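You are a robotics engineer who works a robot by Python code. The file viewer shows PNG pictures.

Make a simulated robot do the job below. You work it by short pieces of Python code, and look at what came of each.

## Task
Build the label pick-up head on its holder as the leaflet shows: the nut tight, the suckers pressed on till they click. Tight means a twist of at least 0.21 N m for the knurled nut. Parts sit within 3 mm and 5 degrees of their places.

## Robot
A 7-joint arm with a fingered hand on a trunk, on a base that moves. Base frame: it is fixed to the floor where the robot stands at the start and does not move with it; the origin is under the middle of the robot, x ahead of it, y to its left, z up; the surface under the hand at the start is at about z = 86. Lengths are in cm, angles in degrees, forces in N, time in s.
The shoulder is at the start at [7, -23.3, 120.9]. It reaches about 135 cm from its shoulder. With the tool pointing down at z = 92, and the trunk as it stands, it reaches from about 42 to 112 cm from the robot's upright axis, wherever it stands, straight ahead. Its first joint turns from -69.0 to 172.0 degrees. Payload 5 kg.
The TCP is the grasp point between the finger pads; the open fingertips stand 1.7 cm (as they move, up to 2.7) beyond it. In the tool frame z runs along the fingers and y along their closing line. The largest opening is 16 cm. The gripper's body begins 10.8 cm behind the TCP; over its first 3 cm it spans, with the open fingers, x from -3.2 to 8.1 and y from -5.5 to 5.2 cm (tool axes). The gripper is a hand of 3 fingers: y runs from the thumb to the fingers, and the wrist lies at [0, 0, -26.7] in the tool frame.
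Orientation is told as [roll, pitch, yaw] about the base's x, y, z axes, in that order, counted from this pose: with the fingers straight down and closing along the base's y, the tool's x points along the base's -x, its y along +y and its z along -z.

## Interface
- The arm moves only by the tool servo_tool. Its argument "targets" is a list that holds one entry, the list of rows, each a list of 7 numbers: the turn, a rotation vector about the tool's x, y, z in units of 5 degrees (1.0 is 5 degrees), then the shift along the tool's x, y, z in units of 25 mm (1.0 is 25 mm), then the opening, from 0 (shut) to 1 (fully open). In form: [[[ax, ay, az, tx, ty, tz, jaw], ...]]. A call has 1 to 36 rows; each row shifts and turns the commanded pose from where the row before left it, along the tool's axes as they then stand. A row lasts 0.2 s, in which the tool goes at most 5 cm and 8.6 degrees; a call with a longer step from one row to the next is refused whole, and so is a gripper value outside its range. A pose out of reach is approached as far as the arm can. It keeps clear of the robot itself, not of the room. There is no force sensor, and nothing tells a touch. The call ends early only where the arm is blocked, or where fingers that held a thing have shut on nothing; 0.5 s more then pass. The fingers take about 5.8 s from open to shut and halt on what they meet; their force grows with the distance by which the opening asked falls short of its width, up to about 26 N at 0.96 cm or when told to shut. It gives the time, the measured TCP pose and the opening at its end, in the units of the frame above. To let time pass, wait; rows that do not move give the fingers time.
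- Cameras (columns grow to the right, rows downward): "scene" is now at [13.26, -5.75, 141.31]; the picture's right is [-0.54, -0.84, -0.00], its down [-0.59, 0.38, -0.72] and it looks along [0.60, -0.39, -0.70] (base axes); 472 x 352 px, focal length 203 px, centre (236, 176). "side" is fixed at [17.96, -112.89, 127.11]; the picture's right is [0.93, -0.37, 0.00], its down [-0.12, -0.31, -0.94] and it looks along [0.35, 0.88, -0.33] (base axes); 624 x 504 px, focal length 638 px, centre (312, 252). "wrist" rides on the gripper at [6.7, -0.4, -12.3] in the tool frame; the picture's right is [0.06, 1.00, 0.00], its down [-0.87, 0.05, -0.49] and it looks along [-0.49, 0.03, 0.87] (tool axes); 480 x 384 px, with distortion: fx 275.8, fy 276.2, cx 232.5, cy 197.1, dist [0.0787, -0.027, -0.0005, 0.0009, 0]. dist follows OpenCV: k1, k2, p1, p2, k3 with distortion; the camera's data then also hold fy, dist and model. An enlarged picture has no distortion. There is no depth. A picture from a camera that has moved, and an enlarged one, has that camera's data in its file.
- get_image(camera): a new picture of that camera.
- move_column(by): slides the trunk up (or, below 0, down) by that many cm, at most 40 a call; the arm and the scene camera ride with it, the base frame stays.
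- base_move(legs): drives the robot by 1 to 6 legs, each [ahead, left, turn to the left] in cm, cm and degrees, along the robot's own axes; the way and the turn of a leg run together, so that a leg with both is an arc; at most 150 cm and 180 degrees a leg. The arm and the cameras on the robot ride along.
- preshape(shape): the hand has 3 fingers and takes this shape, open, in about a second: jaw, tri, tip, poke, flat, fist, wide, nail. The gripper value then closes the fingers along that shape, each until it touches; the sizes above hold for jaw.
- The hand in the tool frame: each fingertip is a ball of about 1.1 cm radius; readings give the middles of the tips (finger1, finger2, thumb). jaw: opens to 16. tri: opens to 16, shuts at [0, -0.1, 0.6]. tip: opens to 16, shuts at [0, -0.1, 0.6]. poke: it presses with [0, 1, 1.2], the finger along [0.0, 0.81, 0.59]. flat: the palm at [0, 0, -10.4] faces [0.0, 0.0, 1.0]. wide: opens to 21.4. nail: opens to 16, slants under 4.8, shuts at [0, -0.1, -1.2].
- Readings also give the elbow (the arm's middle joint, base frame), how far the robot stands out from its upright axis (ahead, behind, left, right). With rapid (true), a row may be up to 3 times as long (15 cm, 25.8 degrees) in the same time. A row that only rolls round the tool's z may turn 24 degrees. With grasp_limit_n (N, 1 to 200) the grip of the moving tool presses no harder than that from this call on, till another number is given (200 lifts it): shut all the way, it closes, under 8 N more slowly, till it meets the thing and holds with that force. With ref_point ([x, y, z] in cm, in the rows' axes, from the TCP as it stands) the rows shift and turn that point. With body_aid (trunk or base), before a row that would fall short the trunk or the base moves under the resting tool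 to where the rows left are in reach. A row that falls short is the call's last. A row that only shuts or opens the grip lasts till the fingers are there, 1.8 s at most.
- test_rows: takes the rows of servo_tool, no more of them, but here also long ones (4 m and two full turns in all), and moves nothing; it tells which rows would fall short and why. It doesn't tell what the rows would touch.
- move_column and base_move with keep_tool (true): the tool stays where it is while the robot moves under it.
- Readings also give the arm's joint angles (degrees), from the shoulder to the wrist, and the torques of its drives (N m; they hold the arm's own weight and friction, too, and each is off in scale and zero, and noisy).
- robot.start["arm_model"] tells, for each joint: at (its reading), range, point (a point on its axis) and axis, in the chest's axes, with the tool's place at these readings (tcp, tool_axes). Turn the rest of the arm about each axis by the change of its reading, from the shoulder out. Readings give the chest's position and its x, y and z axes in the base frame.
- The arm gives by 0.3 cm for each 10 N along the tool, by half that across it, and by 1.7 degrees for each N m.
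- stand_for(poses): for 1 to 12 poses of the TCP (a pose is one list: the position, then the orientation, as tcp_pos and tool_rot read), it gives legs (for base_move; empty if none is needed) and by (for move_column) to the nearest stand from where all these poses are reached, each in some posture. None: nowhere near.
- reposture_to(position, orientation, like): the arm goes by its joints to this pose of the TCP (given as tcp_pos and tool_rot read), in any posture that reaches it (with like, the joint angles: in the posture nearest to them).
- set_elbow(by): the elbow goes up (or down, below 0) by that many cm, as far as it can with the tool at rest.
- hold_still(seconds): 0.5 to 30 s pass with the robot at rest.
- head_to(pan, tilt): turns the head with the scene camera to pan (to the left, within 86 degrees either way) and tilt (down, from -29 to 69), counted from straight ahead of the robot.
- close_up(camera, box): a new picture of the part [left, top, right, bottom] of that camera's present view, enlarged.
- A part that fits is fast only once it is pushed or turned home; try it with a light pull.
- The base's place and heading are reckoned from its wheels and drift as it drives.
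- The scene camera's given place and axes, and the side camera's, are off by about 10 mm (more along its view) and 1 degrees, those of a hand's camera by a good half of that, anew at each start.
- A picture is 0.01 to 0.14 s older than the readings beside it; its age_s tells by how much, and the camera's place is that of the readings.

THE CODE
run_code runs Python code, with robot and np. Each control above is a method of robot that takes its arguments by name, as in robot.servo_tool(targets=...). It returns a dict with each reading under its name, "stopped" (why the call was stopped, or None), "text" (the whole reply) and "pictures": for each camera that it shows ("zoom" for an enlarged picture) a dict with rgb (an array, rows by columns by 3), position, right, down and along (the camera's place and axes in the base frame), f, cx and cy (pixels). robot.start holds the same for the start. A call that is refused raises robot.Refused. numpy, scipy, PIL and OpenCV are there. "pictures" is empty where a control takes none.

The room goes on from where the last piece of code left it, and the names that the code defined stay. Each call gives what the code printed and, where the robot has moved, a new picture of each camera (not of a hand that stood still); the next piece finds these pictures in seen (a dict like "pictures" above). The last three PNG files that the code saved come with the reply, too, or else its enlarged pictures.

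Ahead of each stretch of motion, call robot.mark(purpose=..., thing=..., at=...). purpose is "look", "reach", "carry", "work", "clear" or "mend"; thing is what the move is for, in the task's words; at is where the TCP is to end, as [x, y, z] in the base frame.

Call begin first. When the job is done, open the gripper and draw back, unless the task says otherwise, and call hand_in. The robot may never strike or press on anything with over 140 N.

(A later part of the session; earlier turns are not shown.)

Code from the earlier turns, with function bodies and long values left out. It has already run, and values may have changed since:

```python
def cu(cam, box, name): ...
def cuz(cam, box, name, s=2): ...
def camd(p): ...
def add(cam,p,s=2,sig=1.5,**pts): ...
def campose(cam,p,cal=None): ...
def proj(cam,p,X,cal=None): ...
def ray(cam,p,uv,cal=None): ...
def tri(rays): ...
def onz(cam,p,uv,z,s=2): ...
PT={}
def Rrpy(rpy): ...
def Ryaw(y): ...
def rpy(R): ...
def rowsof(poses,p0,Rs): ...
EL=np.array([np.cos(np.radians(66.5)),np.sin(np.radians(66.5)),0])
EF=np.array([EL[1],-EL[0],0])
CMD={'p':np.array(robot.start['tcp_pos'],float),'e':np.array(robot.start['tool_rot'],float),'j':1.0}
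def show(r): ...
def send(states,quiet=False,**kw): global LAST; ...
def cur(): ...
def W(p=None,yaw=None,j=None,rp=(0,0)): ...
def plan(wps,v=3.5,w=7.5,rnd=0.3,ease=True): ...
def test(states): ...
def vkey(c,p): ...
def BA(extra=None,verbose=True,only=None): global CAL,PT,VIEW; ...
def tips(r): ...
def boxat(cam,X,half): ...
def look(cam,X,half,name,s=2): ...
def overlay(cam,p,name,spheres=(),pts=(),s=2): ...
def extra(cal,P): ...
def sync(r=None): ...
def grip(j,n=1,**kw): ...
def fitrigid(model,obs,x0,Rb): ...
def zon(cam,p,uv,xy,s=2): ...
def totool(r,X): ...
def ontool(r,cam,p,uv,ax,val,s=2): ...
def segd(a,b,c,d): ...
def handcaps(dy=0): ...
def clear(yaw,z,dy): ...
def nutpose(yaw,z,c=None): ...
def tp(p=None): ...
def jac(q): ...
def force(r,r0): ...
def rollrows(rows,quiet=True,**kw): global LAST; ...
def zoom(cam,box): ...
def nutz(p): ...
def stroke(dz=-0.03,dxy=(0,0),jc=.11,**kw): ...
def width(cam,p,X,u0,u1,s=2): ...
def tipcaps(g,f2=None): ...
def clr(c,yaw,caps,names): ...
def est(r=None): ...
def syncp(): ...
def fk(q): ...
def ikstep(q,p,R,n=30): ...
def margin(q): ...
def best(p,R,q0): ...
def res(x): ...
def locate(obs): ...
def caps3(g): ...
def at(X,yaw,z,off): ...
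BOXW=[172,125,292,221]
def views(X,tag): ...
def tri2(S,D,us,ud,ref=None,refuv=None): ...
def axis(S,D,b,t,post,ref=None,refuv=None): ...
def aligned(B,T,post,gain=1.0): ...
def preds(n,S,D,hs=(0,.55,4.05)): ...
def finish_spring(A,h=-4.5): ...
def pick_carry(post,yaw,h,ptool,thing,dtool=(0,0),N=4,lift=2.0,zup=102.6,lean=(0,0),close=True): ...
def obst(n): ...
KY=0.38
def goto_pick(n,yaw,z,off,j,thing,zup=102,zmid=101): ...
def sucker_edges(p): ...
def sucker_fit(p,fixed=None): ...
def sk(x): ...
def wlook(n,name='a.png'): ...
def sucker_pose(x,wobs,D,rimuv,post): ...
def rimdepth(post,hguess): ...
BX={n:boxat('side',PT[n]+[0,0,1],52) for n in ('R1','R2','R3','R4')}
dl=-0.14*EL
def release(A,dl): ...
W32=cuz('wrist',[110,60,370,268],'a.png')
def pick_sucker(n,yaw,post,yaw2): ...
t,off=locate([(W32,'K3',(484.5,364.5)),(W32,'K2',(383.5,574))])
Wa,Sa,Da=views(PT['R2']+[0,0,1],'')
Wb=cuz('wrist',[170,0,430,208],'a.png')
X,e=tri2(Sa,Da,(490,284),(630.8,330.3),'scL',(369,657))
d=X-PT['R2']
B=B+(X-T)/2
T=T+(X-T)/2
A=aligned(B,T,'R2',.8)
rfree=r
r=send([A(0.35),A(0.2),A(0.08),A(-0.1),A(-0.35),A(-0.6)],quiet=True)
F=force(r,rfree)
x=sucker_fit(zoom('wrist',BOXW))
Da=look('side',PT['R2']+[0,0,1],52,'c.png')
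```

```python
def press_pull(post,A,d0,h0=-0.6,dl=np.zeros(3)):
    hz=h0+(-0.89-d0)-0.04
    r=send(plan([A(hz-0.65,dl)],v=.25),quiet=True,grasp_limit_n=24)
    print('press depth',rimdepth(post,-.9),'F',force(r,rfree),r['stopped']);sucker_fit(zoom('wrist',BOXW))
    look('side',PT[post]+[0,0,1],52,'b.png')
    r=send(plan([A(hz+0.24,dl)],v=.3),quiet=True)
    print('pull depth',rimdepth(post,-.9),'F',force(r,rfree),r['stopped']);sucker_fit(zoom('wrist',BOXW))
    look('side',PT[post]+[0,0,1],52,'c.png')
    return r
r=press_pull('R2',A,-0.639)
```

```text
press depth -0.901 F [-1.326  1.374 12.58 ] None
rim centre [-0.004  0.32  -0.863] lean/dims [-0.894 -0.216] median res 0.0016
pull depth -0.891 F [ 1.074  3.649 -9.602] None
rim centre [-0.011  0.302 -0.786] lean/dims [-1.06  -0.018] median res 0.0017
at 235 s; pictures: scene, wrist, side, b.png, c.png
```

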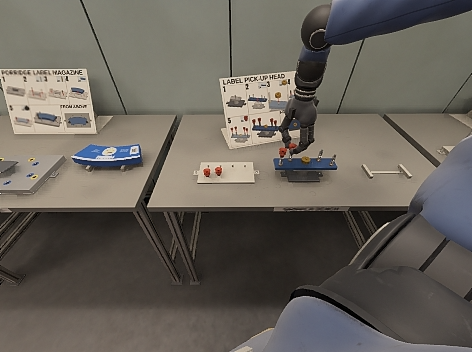

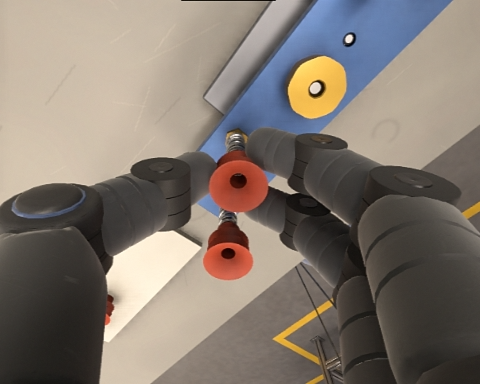

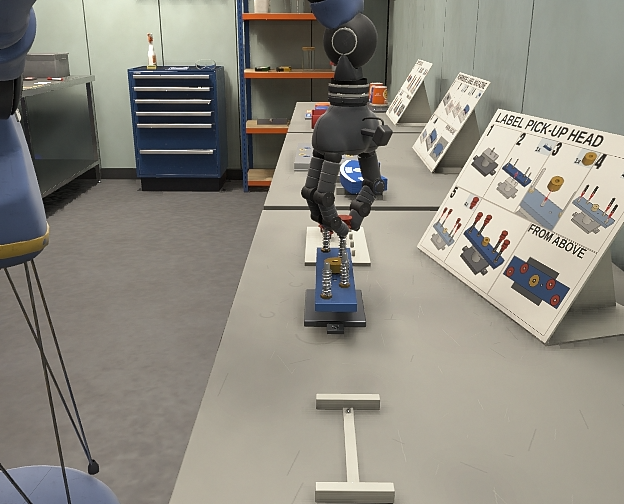

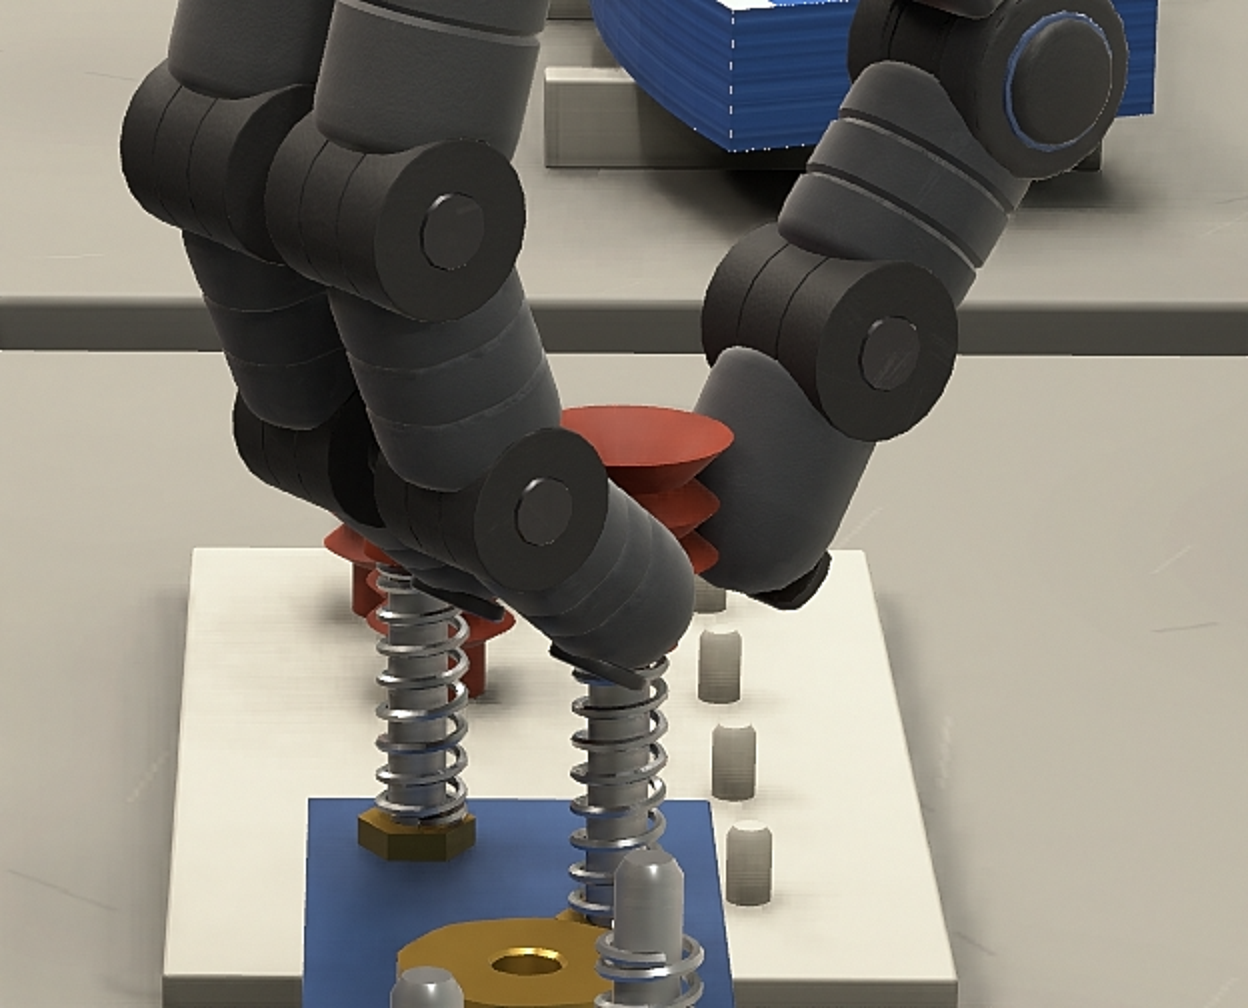

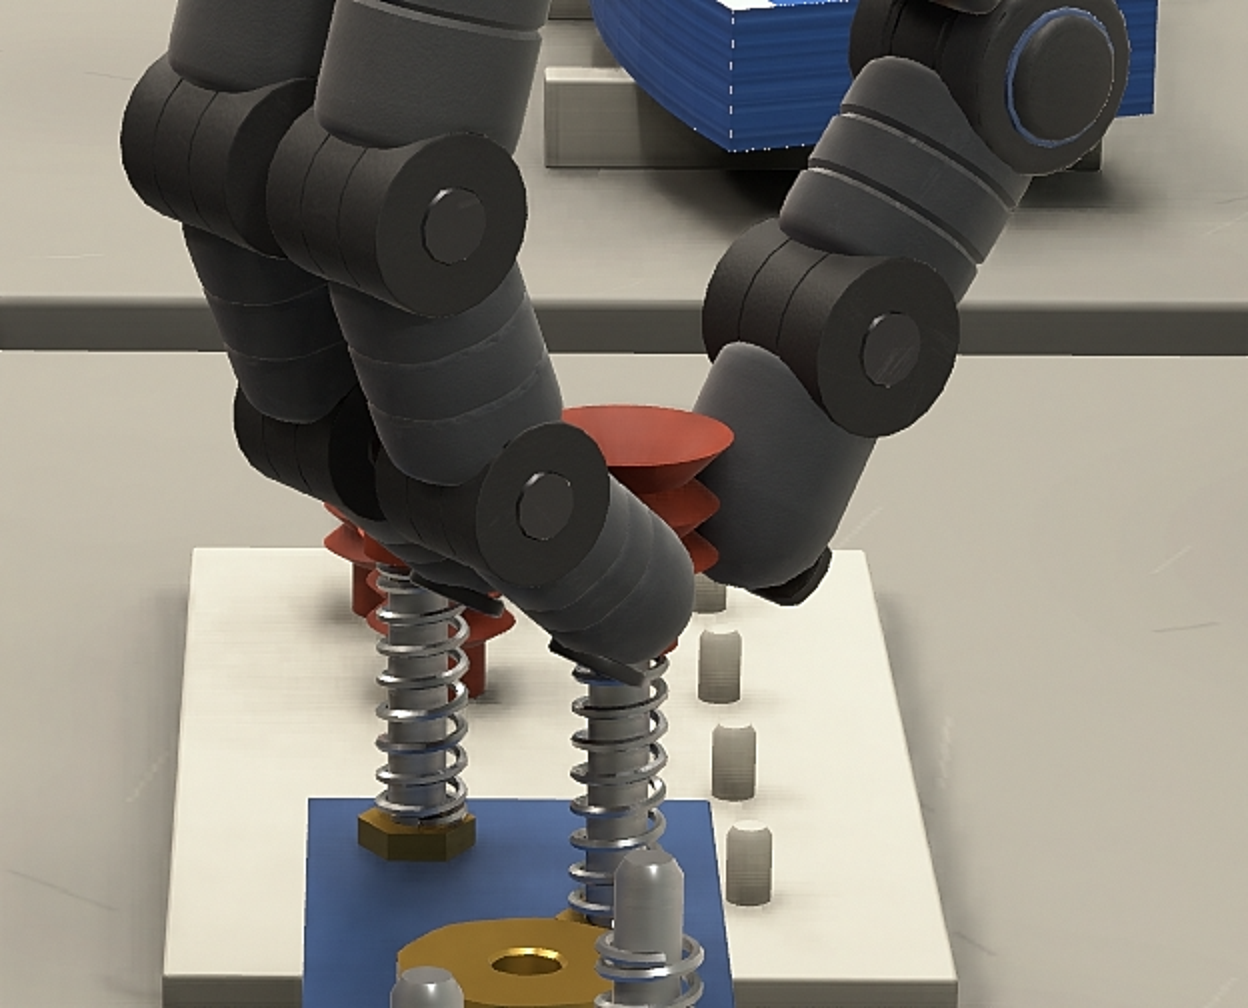

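```python
release(A,0)
r=goto_pick('K2',100,92.0,(0,KY),.215,'sucker',zup=104.5,zmid=102.5)
W32=cuz('wrist',[110,60,370,268],'a.png')
for n in ('K1','K2'): print(n,2*proj('wrist',W32,PT[n]-off))
print(rimdepth('R1',-.9),rimdepth('R2',-.9))
D32=cuz('side',[284,194,388,278],'c.png')
```

```text
stopped None
  t 240.4
  tcp_pos [69.27, -1.59, 92.11]
  tool_rot [-0.1, 0.2, 99.8]
  finger_gap 3.59
  fingertips [[1.44, 2.79, 0.6], [-1.54, 2.82, 0.59], [0.0, -2.94, 0.48]]
  joint angles [-45.8, 136.9, 37.2, 119.8, -58.7, 17.0, -23.2]
  joint torques [35.0, 23.75, 18.66, -8.31, 0.04, -0.16, -0.07]
  chest position [-1.12, 18.82, 120.77]
  cmd [69.252 -1.336 92.   ] [  0.   0. 100.] 0.215
K1 [353.22 580.57]
K2 [475.284 366.005]
-0.878 -0.874
at 240 s; pictures: scene, wrist, side, a.png, c.png
```

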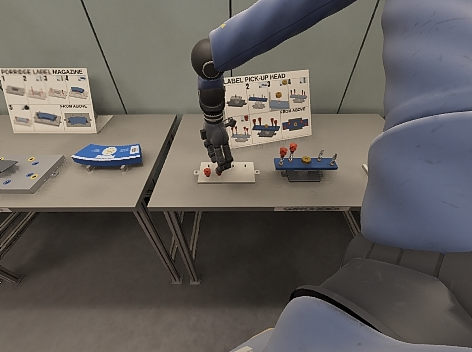

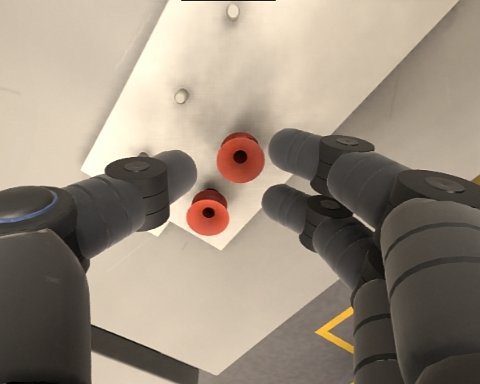

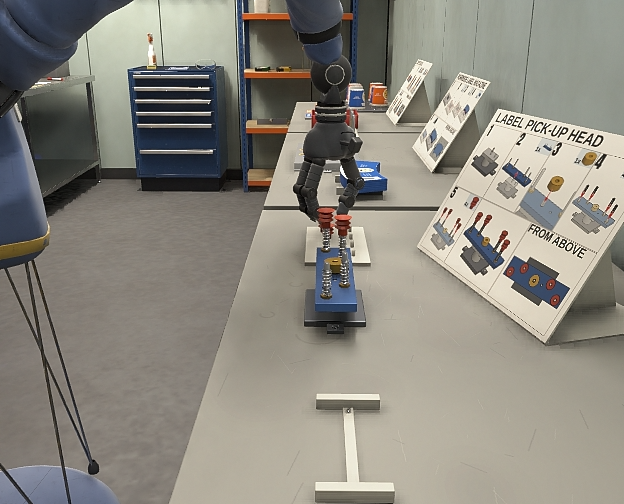

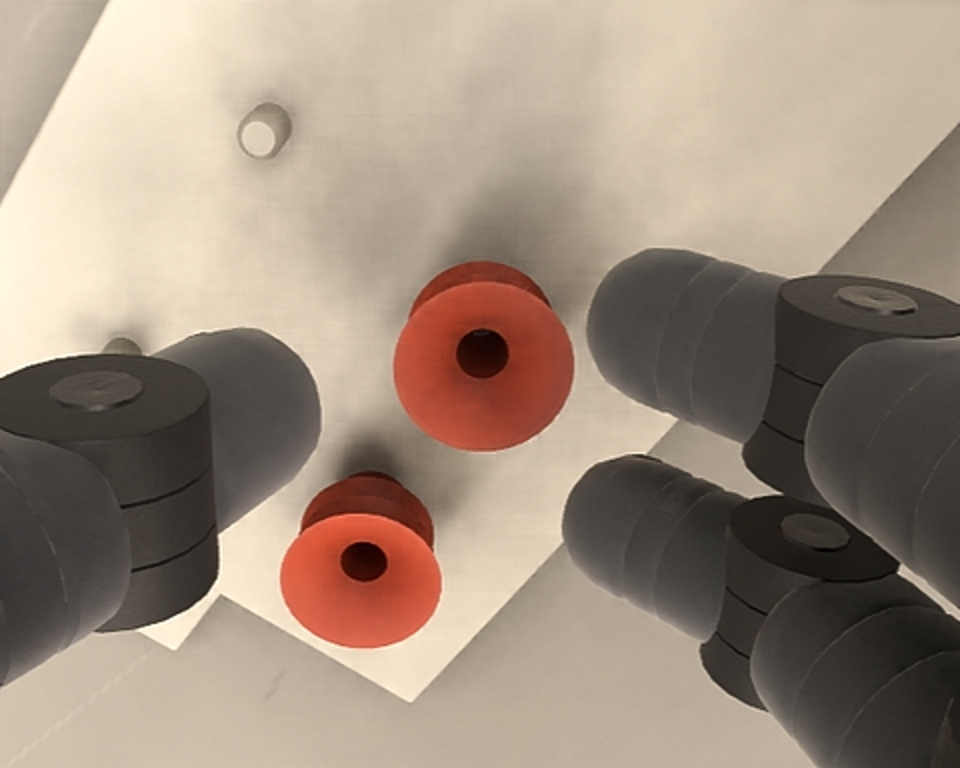

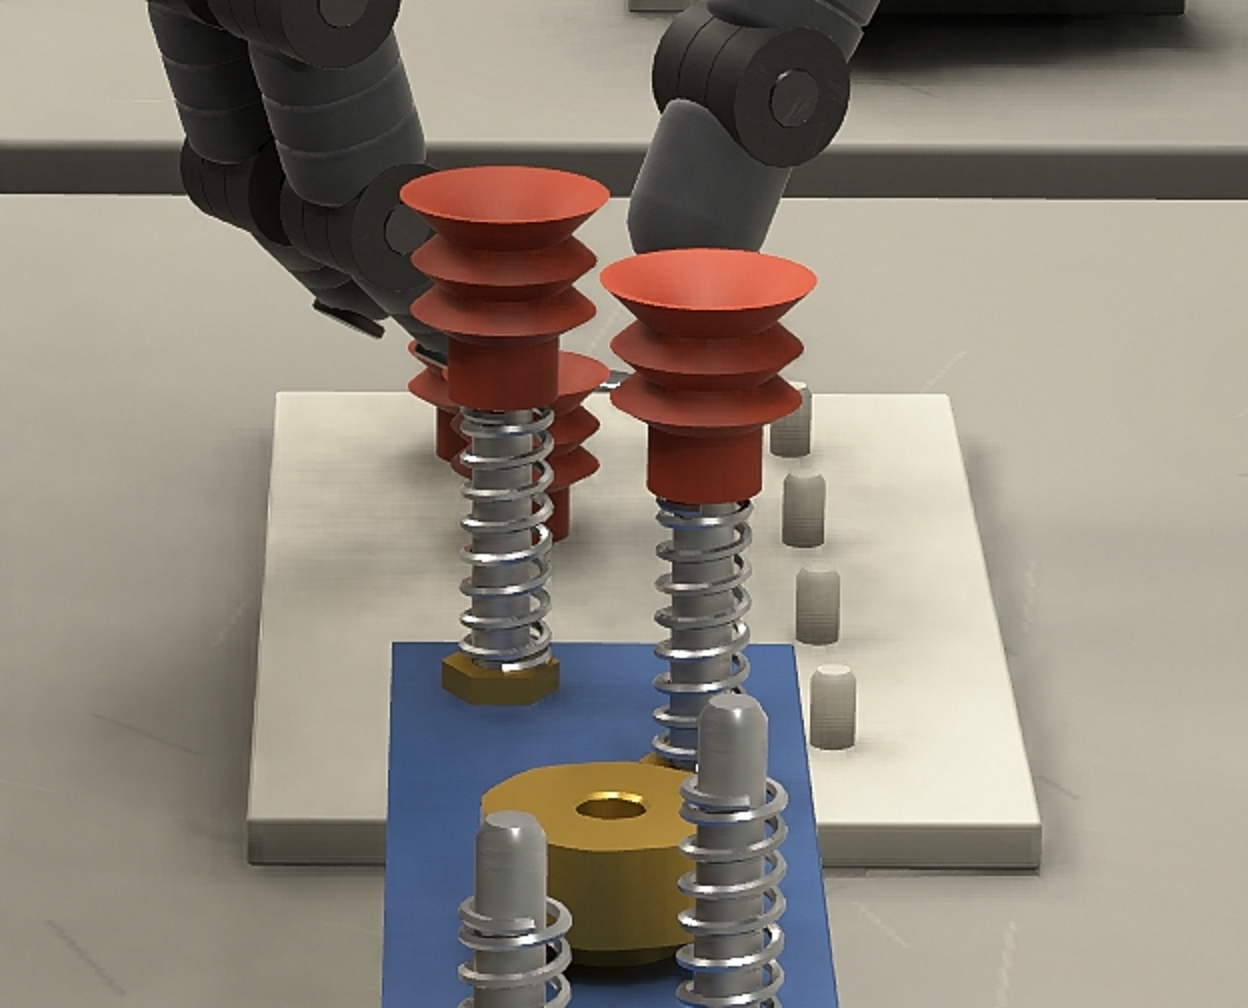

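```python
t,off=locate([(W32,'K2',(484,368.5)),(W32,'K1',(361,582)),(W32,'tFL',(411,702))]);CMD['p']=t['tcp_pos'].copy()
r=pick_sucker('K2',100,'R3',44)
Wa,Sa,Da=views(PT['R3']+[0,0,1],'');preds('R3',Sa,Da,(0,.5,3.3));x=sucker_fit(Wa)
Wb=wlook('R4')
```

```text
offset [ 0.155  0.291 -0.017] res [-0.2 -0.   0.   0.4  0.2 -0.5]
rim centre [-0.001  0.457 -0.584] lean/dims [ 0.232 -0.122] median res 0.0017
[[1.53, 1.67, 0.64], [-1.51, 1.6, 0.56], [-0.03, -1.95, 0.43]] 1.7
rim centre [ 0.084  0.18  -0.755] lean/dims [ 2.004 -1.471] median res 0.0015
  stopped None
  t 249.7
  tcp_pos [55.19, -37.7, 99.88]
  tool_rot [-1.1, 1.6, 44.0]
  finger_gap 1.59
  fingertips [[1.53, 1.67, 0.64], [-1.51, 1.6, 0.56], [-0.03, -1.95, 0.43]]
  joint angles [7.8, 123.6, -17.9, 122.4, -65.9, 21.7, -4.8]
  joint torques [12.27, 60.66, 18.9, -9.92, -0.23, -0.15, -0.15]
  chest position [-1.26, 18.64, 120.8]
  cmd [ 55.227 -37.458  99.714] [-1.03   1.402 44.   ] 0.0
scene [[458.3, 385.0], [463.1, 371.5], [490.3, 293.7]] scL [ -6.002 667.435] scR [432.454 665.499]
side [[624.3, 581.7], [625.0, 541.0], [629.1, 309.9]] scL [484.712 994.009] scR [ 507.875 1460.018]
rim centre [ 0.101  0.189 -0.748] lean/dims [ 1.17  -0.578] median res 0.0014
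R4 pred [483.004 356.994]
at 250 s; pictures: scene, wrist, side, b.png, c.png, a.png
```

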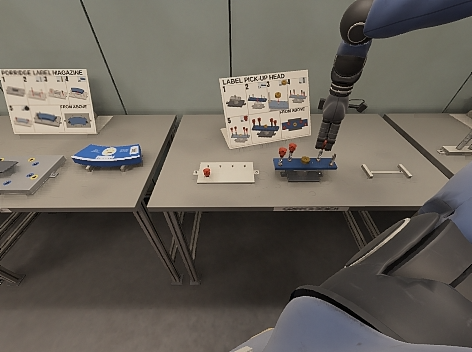

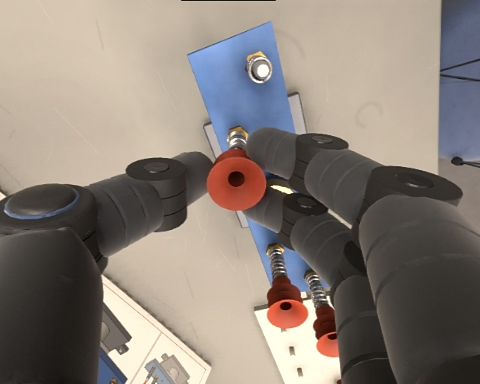

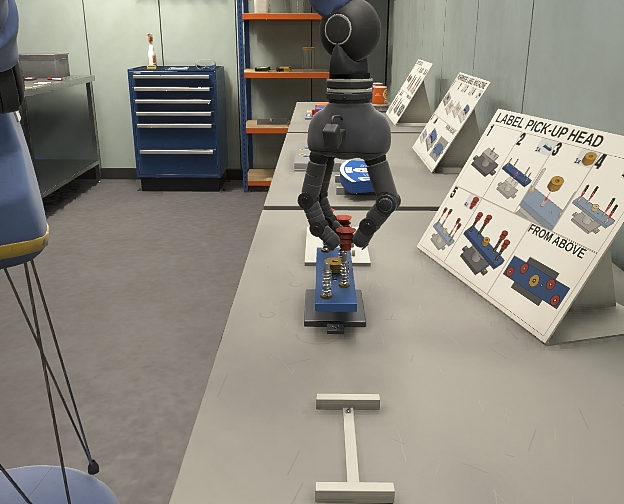

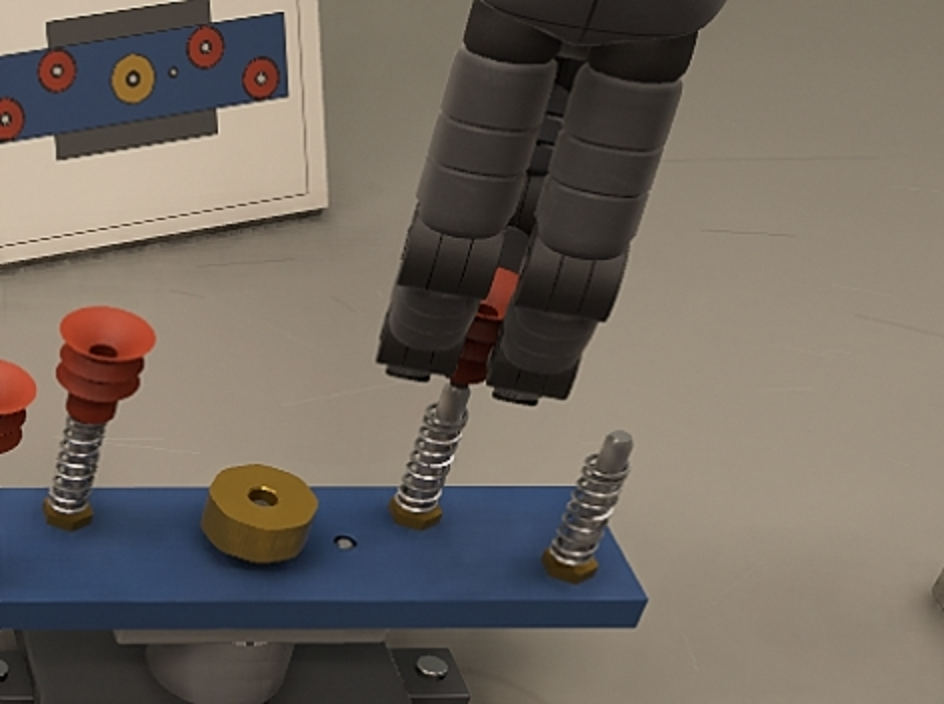

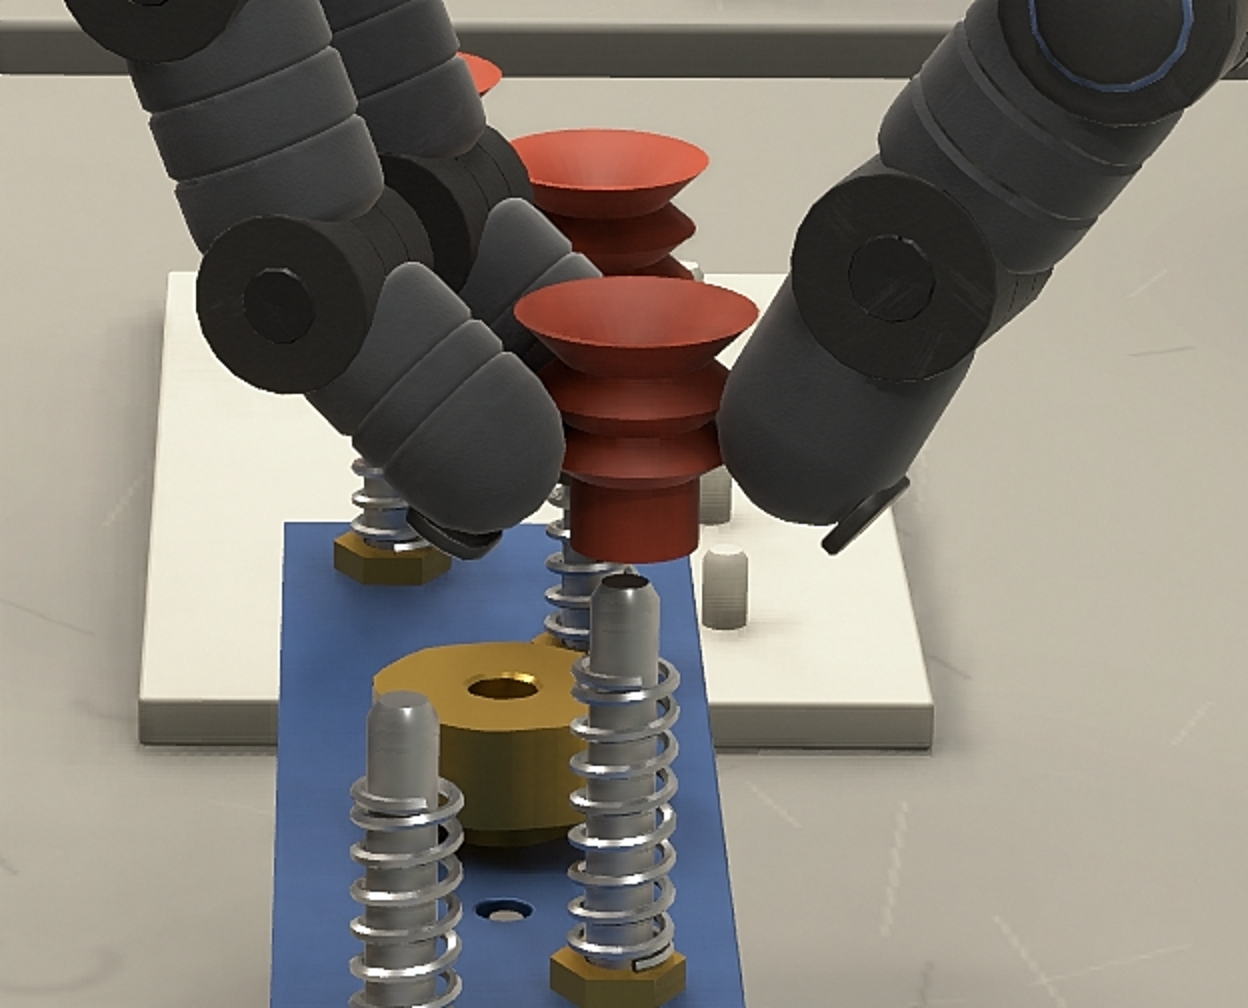

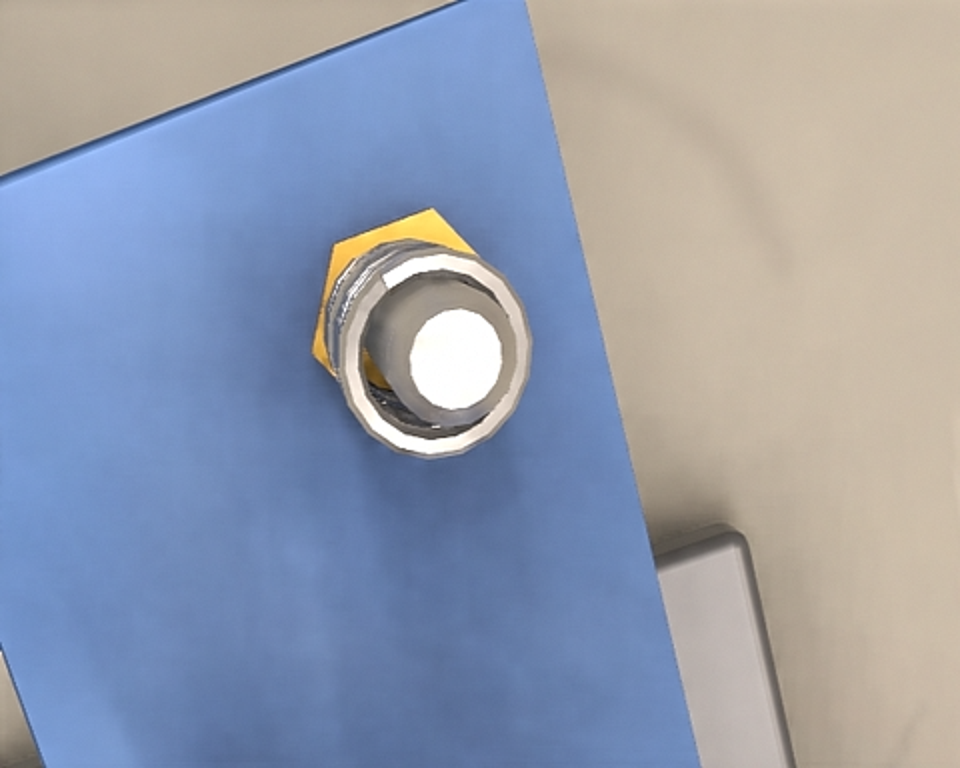

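```python
def rimdepth(post,hguess):
    p=zoom('side',BX[post]);im=p['rgb'].astype(float);red=im[...,0]-im[...,1]
    lat=0.55 if post=='R3' else 0;dv=lat*EF+np.sqrt(1.96-lat*lat)*EL
    u=proj('side',p,PT[post]+[0,0,2.8+hguess]+dv);c=int(u[0]);v0=int(u[1])-18
    col=red[v0:v0+40,c-3:c+4].mean(1);k=np.argmax(col>45)
    if k==0: return None
    v=v0+k-1+(45-col[k-1])/(col[k]-col[k-1])+.5
    return round(float(zon('side',p,(c,v),PT[post]+dv,s=1)-2.8-PT[post][2]),3)
B,T=sucker_pose(x,[(Wb,'R4',(456.5,358.5))],Da,(636.3,312),'R3')
A=aligned(B,T,'R3',.8);rfree=r
robot.mark(purpose='work',thing='sucker',at=list(map(float,A(-.9)[:3])))
r=send([A(0.35),A(0.2),A(0.08),A(-0.1),A(-0.35),A(-0.6)],quiet=True)
F=force(r,rfree);d0=rimdepth('R3',-.55);print('depth',d0,'F',F,r['stopped']);x=sucker_fit(zoom('wrist',BOXW))
Da=look('side',PT['R3']+[0,0,1],52,'c.png')
```

```text
off [ 0.031  0.393 -0.013] res [ 0. -0. -0. -0.]
bottom EL -0.01 EF 0.10 z 0.47 side px [633.752 543.751]
rim EL 0.02 EF 0.08 z 3.27 side px [636.282 311.998]
new rpy [-0.571  1.066 44.01 ]
depth -0.459 F [-0.807  0.234  1.054] None
rim centre [ 0.104  0.182 -0.751] lean/dims [ 1.388 -0.928] median res 0.002
at 251 s; pictures: scene, wrist, side, c.png
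```

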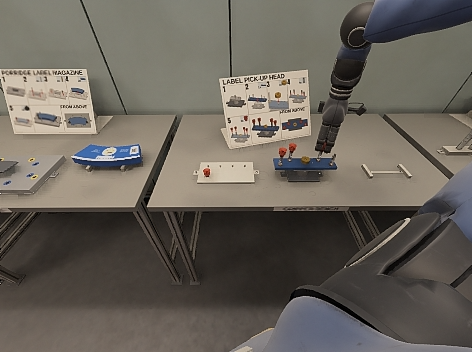

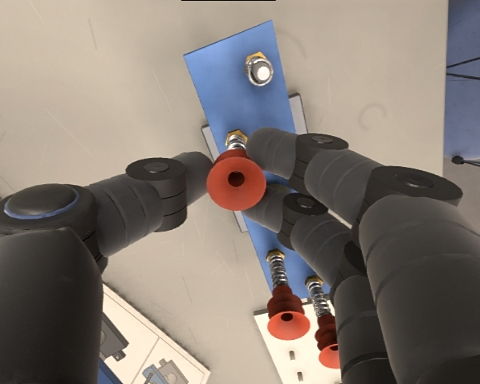

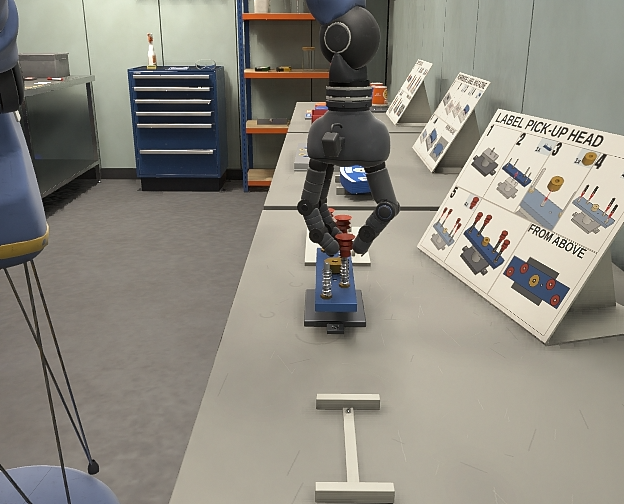

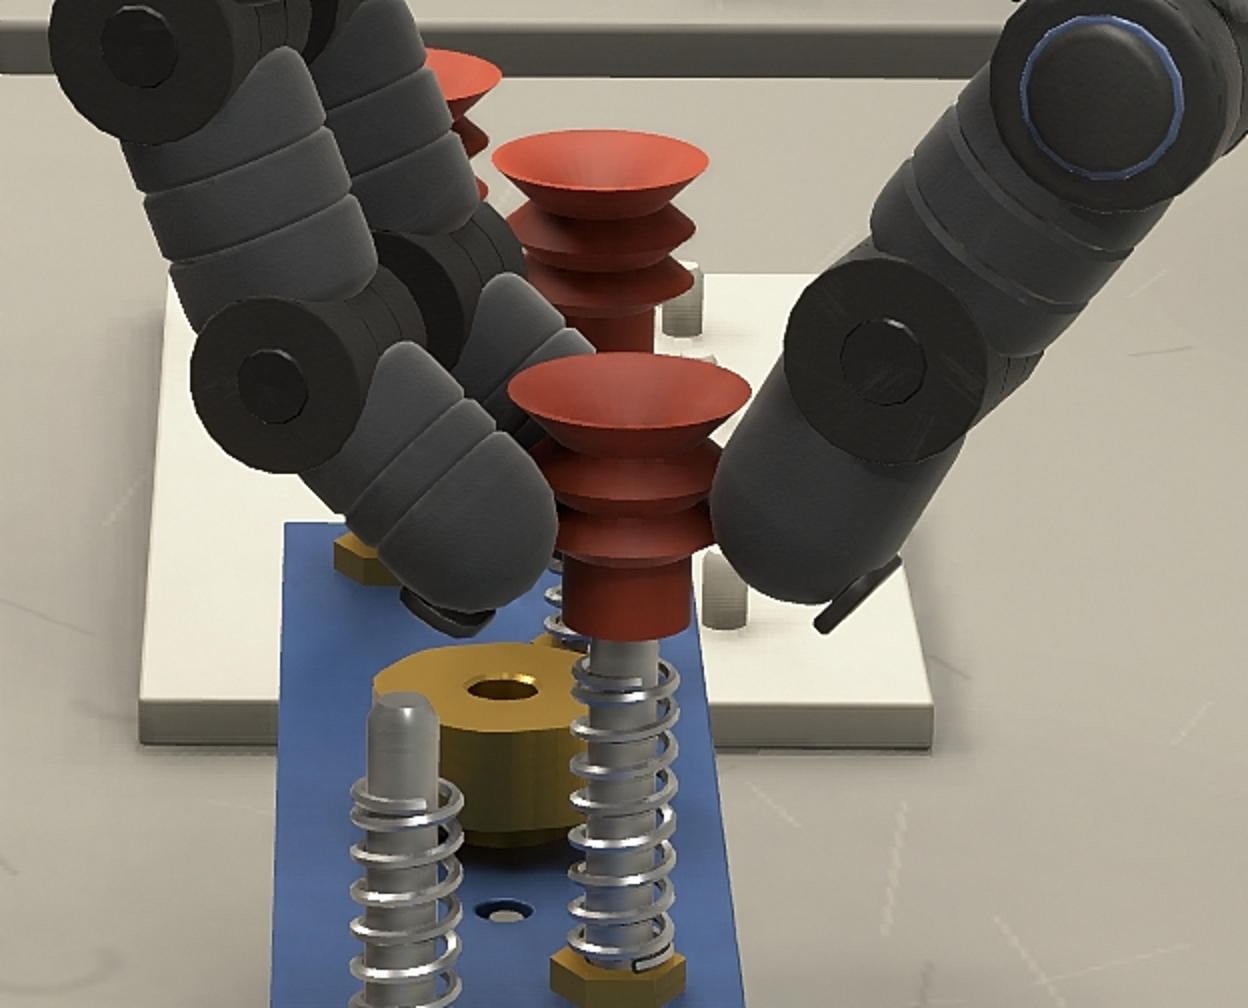

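```python
r=press_pull('R3',A,-0.47)
```

```text
press depth -0.908 F [ 0.453  0.175 19.239] None
rim centre [ 0.098  0.178 -0.865] lean/dims [ 1.029 -1.104] median res 0.0018
pull depth -0.904 F [ 4.195  1.531 -7.565] None
rim centre [ 0.088  0.183 -0.766] lean/dims [ 1.067 -0.898] median res 0.0013
at 254 s; pictures: scene, wrist, side, b.png, c.png
```

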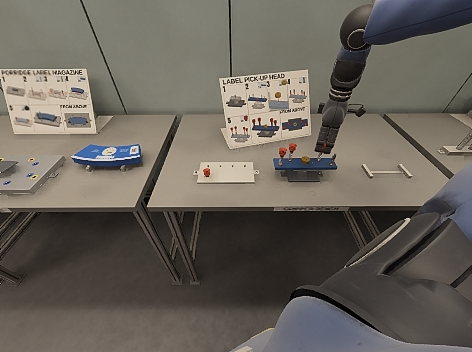

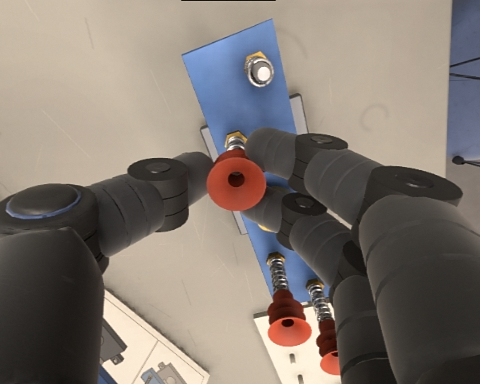

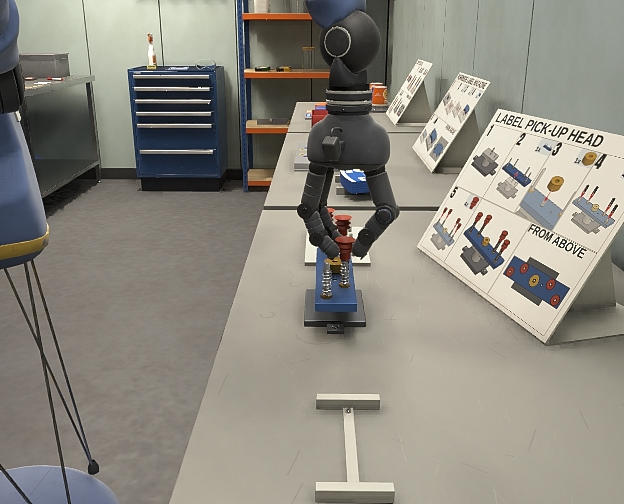

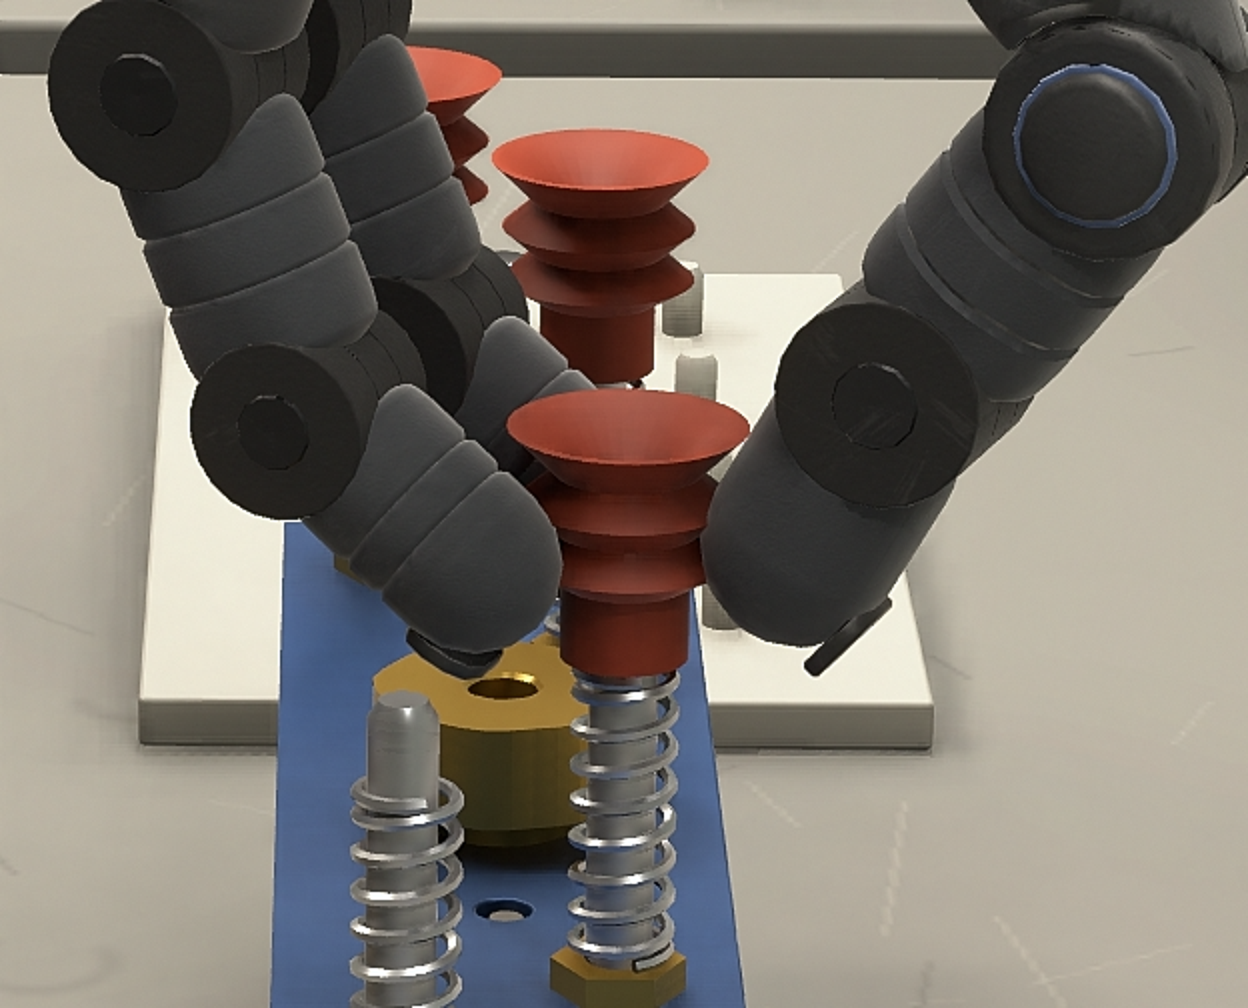

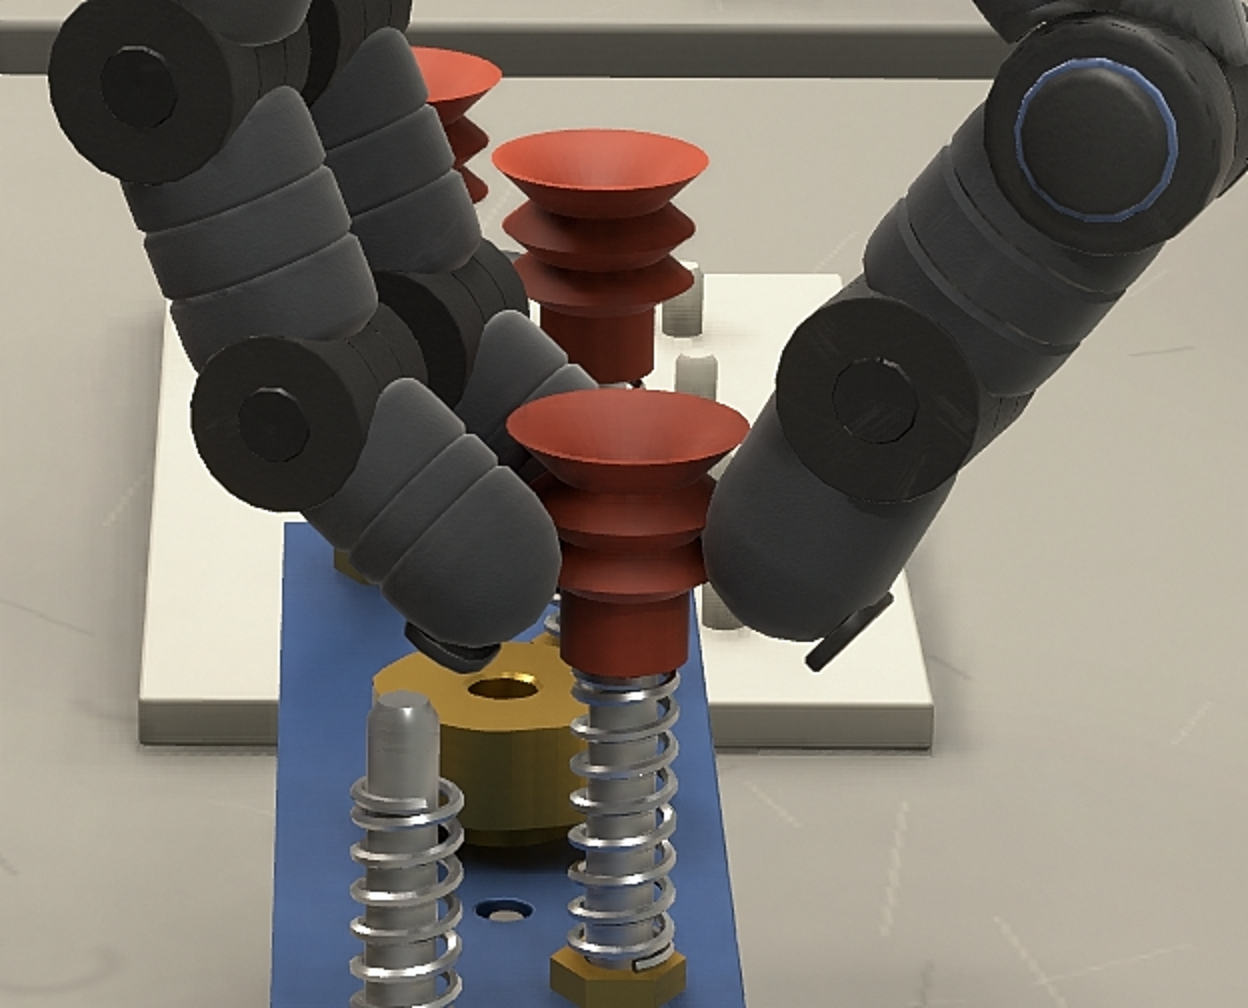

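```python
Wref=cuz('wrist',[165,5,305,117],'b.png');xref=sucker_fit(zoom('wrist',BOXW))
release(A,0)
r=goto_pick('K1',42,92.0,(0,KY),.215,'sucker',zup=104.5,zmid=102.5)
W32=cuz('wrist',[110,60,370,268],'a.png')
for n in ('K1','tFL','tBL'): print(n,2*proj('wrist',W32,PT[n]-off))
print([rimdepth(n,-.9) for n in ('R1','R2','R3')])
```

```text
rim centre [ 0.088  0.183 -0.765] lean/dims [ 1.095 -0.868] median res 0.0014
  stopped None
  t 260.6
  tcp_pos [70.38, 2.21, 92.21]
  tool_rot [0.0, 0.0, 42.0]
  finger_gap 3.59
  fingertips [[1.49, 2.8, 0.62], [-1.59, 2.76, 0.65], [0.01, -2.93, 0.46]]
  joint angles [-48.4, 140.1, 40.2, 117.9, -58.3, 17.8, 37.0]
  joint torques [36.72, 19.95, 18.99, -8.16, 0.1, -0.1, -0.09]
  chest position [-0.97, 18.91, 120.71]
  cmd [70.254  2.631 92.   ] [ 0.  0. 42.] 0.215
K1 [493.385 364.823]
tFL [730.42  412.696]
tBL [169.473 599.874]
[-0.878, -0.874, -0.89]
at 261 s; pictures: scene, wrist, side, b.png, a.png
```

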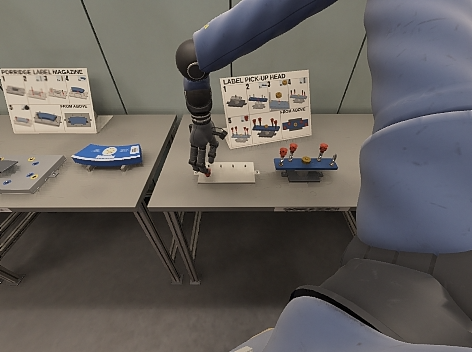

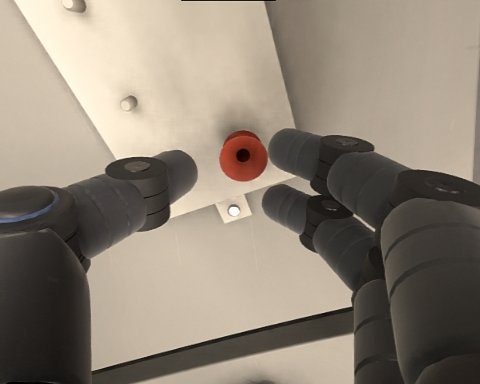

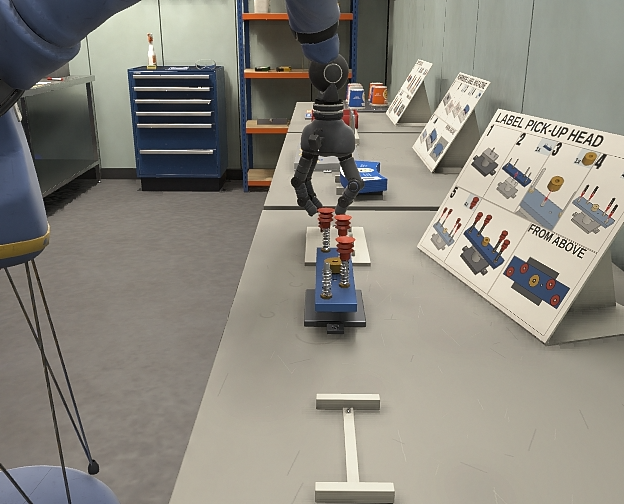

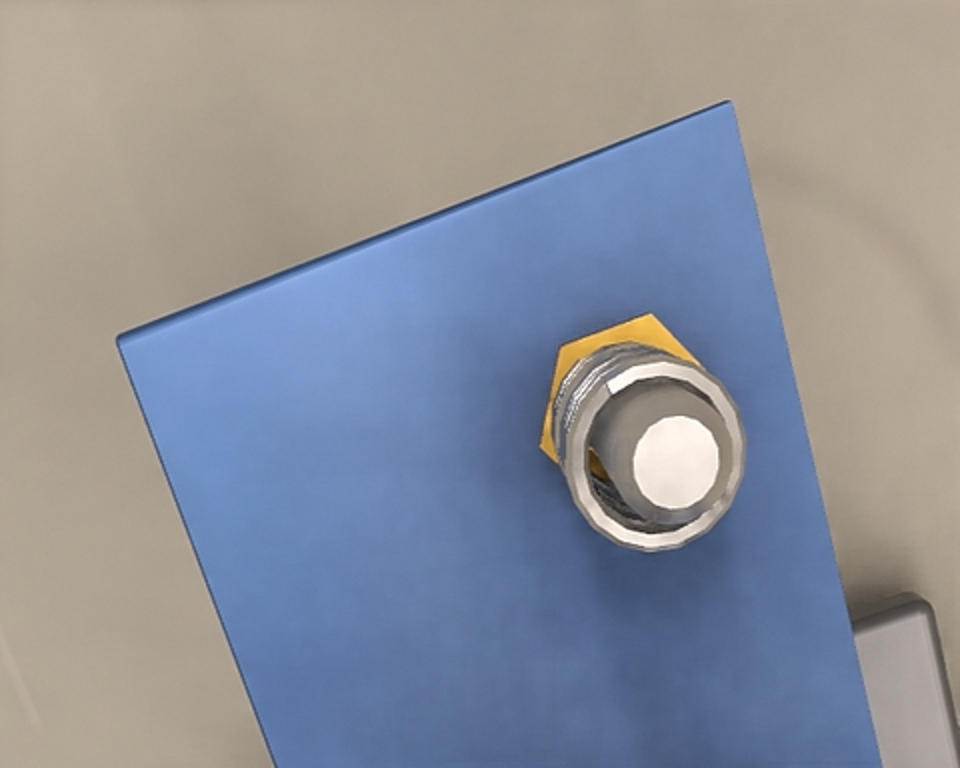

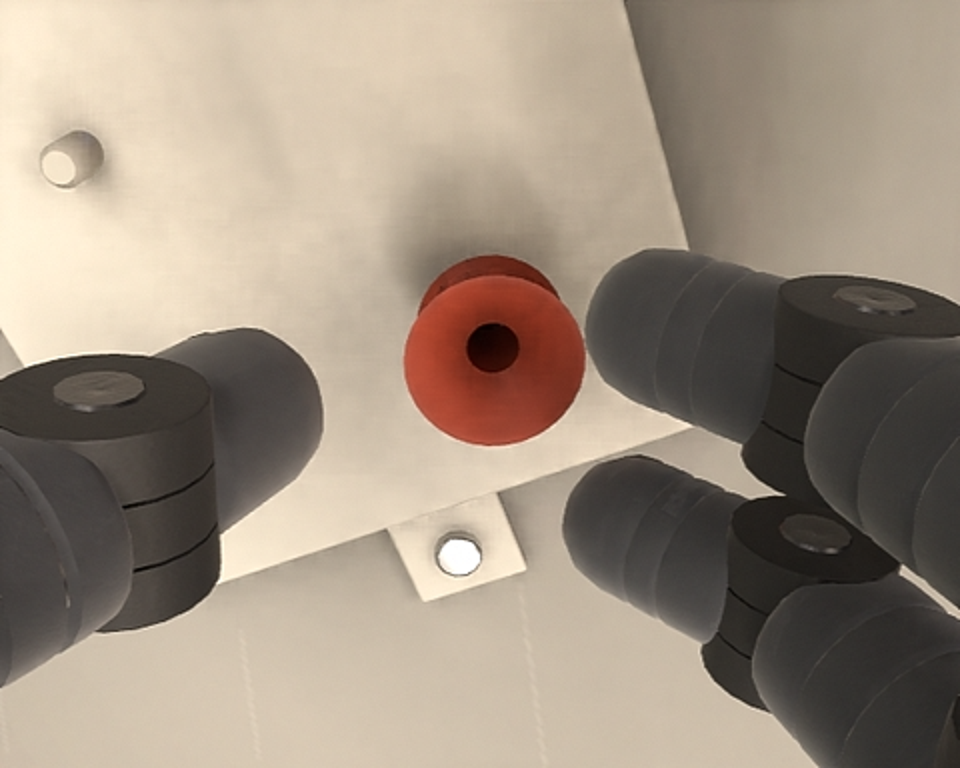

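```python
t=tp(Wref);dz=PT['R3'][2]+1.9-(t['tcp_pos']+Rrpy(t['tool_rot'])@xref[:3])[2]
d=PT['R4']-onz('wrist',Wref,(676,462),PT['R4'][2]-dz)
PT['cB']=onz('wrist',Wref,(118,343.5),92.12-dz)+d;PT['cF']=onz('wrist',Wref,(733,102),92.12-dz)+d
for n in ('cB','cF'): q=PT[n]-PT['R4'];print(n,q@EL,q@EF,q[2])
t,off=locate([(W32,'K1',(494.5,362.5))]);CMD['p']=t['tcp_pos'].copy()
r=pick_sucker('K1',42,'R4',46)
Wa,Sa,Da=views(PT['R4']+[0,0,1],'');preds('R4',Sa,Da,(0,.5,3.3));x=sucker_fit(Wa)
Wb=cuz('wrist',[150,70,290,182],'a.png')
for n in ('cB','cF'): print(n,2*proj('wrist',Wb,PT[n]-off))
```

```text
cB -1.972165777224976 4.042638298578953 -5.094868903631863
cF -1.9450633403367794 -1.5245202526074744 -5.094868903631863
offset [0.188 0.3   0.003] res [0. 0.]
rim centre [ 0.12   0.34  -0.589] lean/dims [0.016 0.042] median res 0.0015
[[1.48, 1.82, 0.56], [-1.45, 1.52, 0.43], [0.0, -2.07, 0.44]] 1.72
rim centre [ 0.225  0.131 -0.657] lean/dims [ 1.837 -0.402] median res 0.0018
  stopped None
  t 270.8
  tcp_pos [51.35, -40.08, 100.05]
  tool_rot [-0.3, 1.0, 45.7]
  finger_gap 1.63
  fingertips [[1.53, 1.68, 0.63], [-1.55, 1.49, 0.55], [0.03, -2.05, 0.37]]
  joint angles [17.2, 123.0, -25.9, 124.0, -68.2, 21.7, -10.3]
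  joint torques [8.55, 59.65, 19.25, -9.7, -0.01, -0.18, 0.01]
  chest position [-1.33, 18.52, 120.8]
  cmd [ 51.281 -39.868  99.803] [-0.282  1.286 46.   ] 0.0
scene [[460.1, 377.5], [465.7, 364.0], [498.0, 285.6]] scL [-164.79   607.944] scR [273.255 605.852]
side [[618.0, 591.8], [618.4, 549.4], [620.2, 309.5]] scL [700.712 886.009] scR [ 723.875 1352.018]
rim centre [ 0.214  0.133 -0.67 ] lean/dims [ 1.053 -0.518] median res 0.0018
cB [175.768 344.334]
cF [681.867 182.202]
at 271 s; pictures: scene, wrist, side, b.png, c.png, a.png
```

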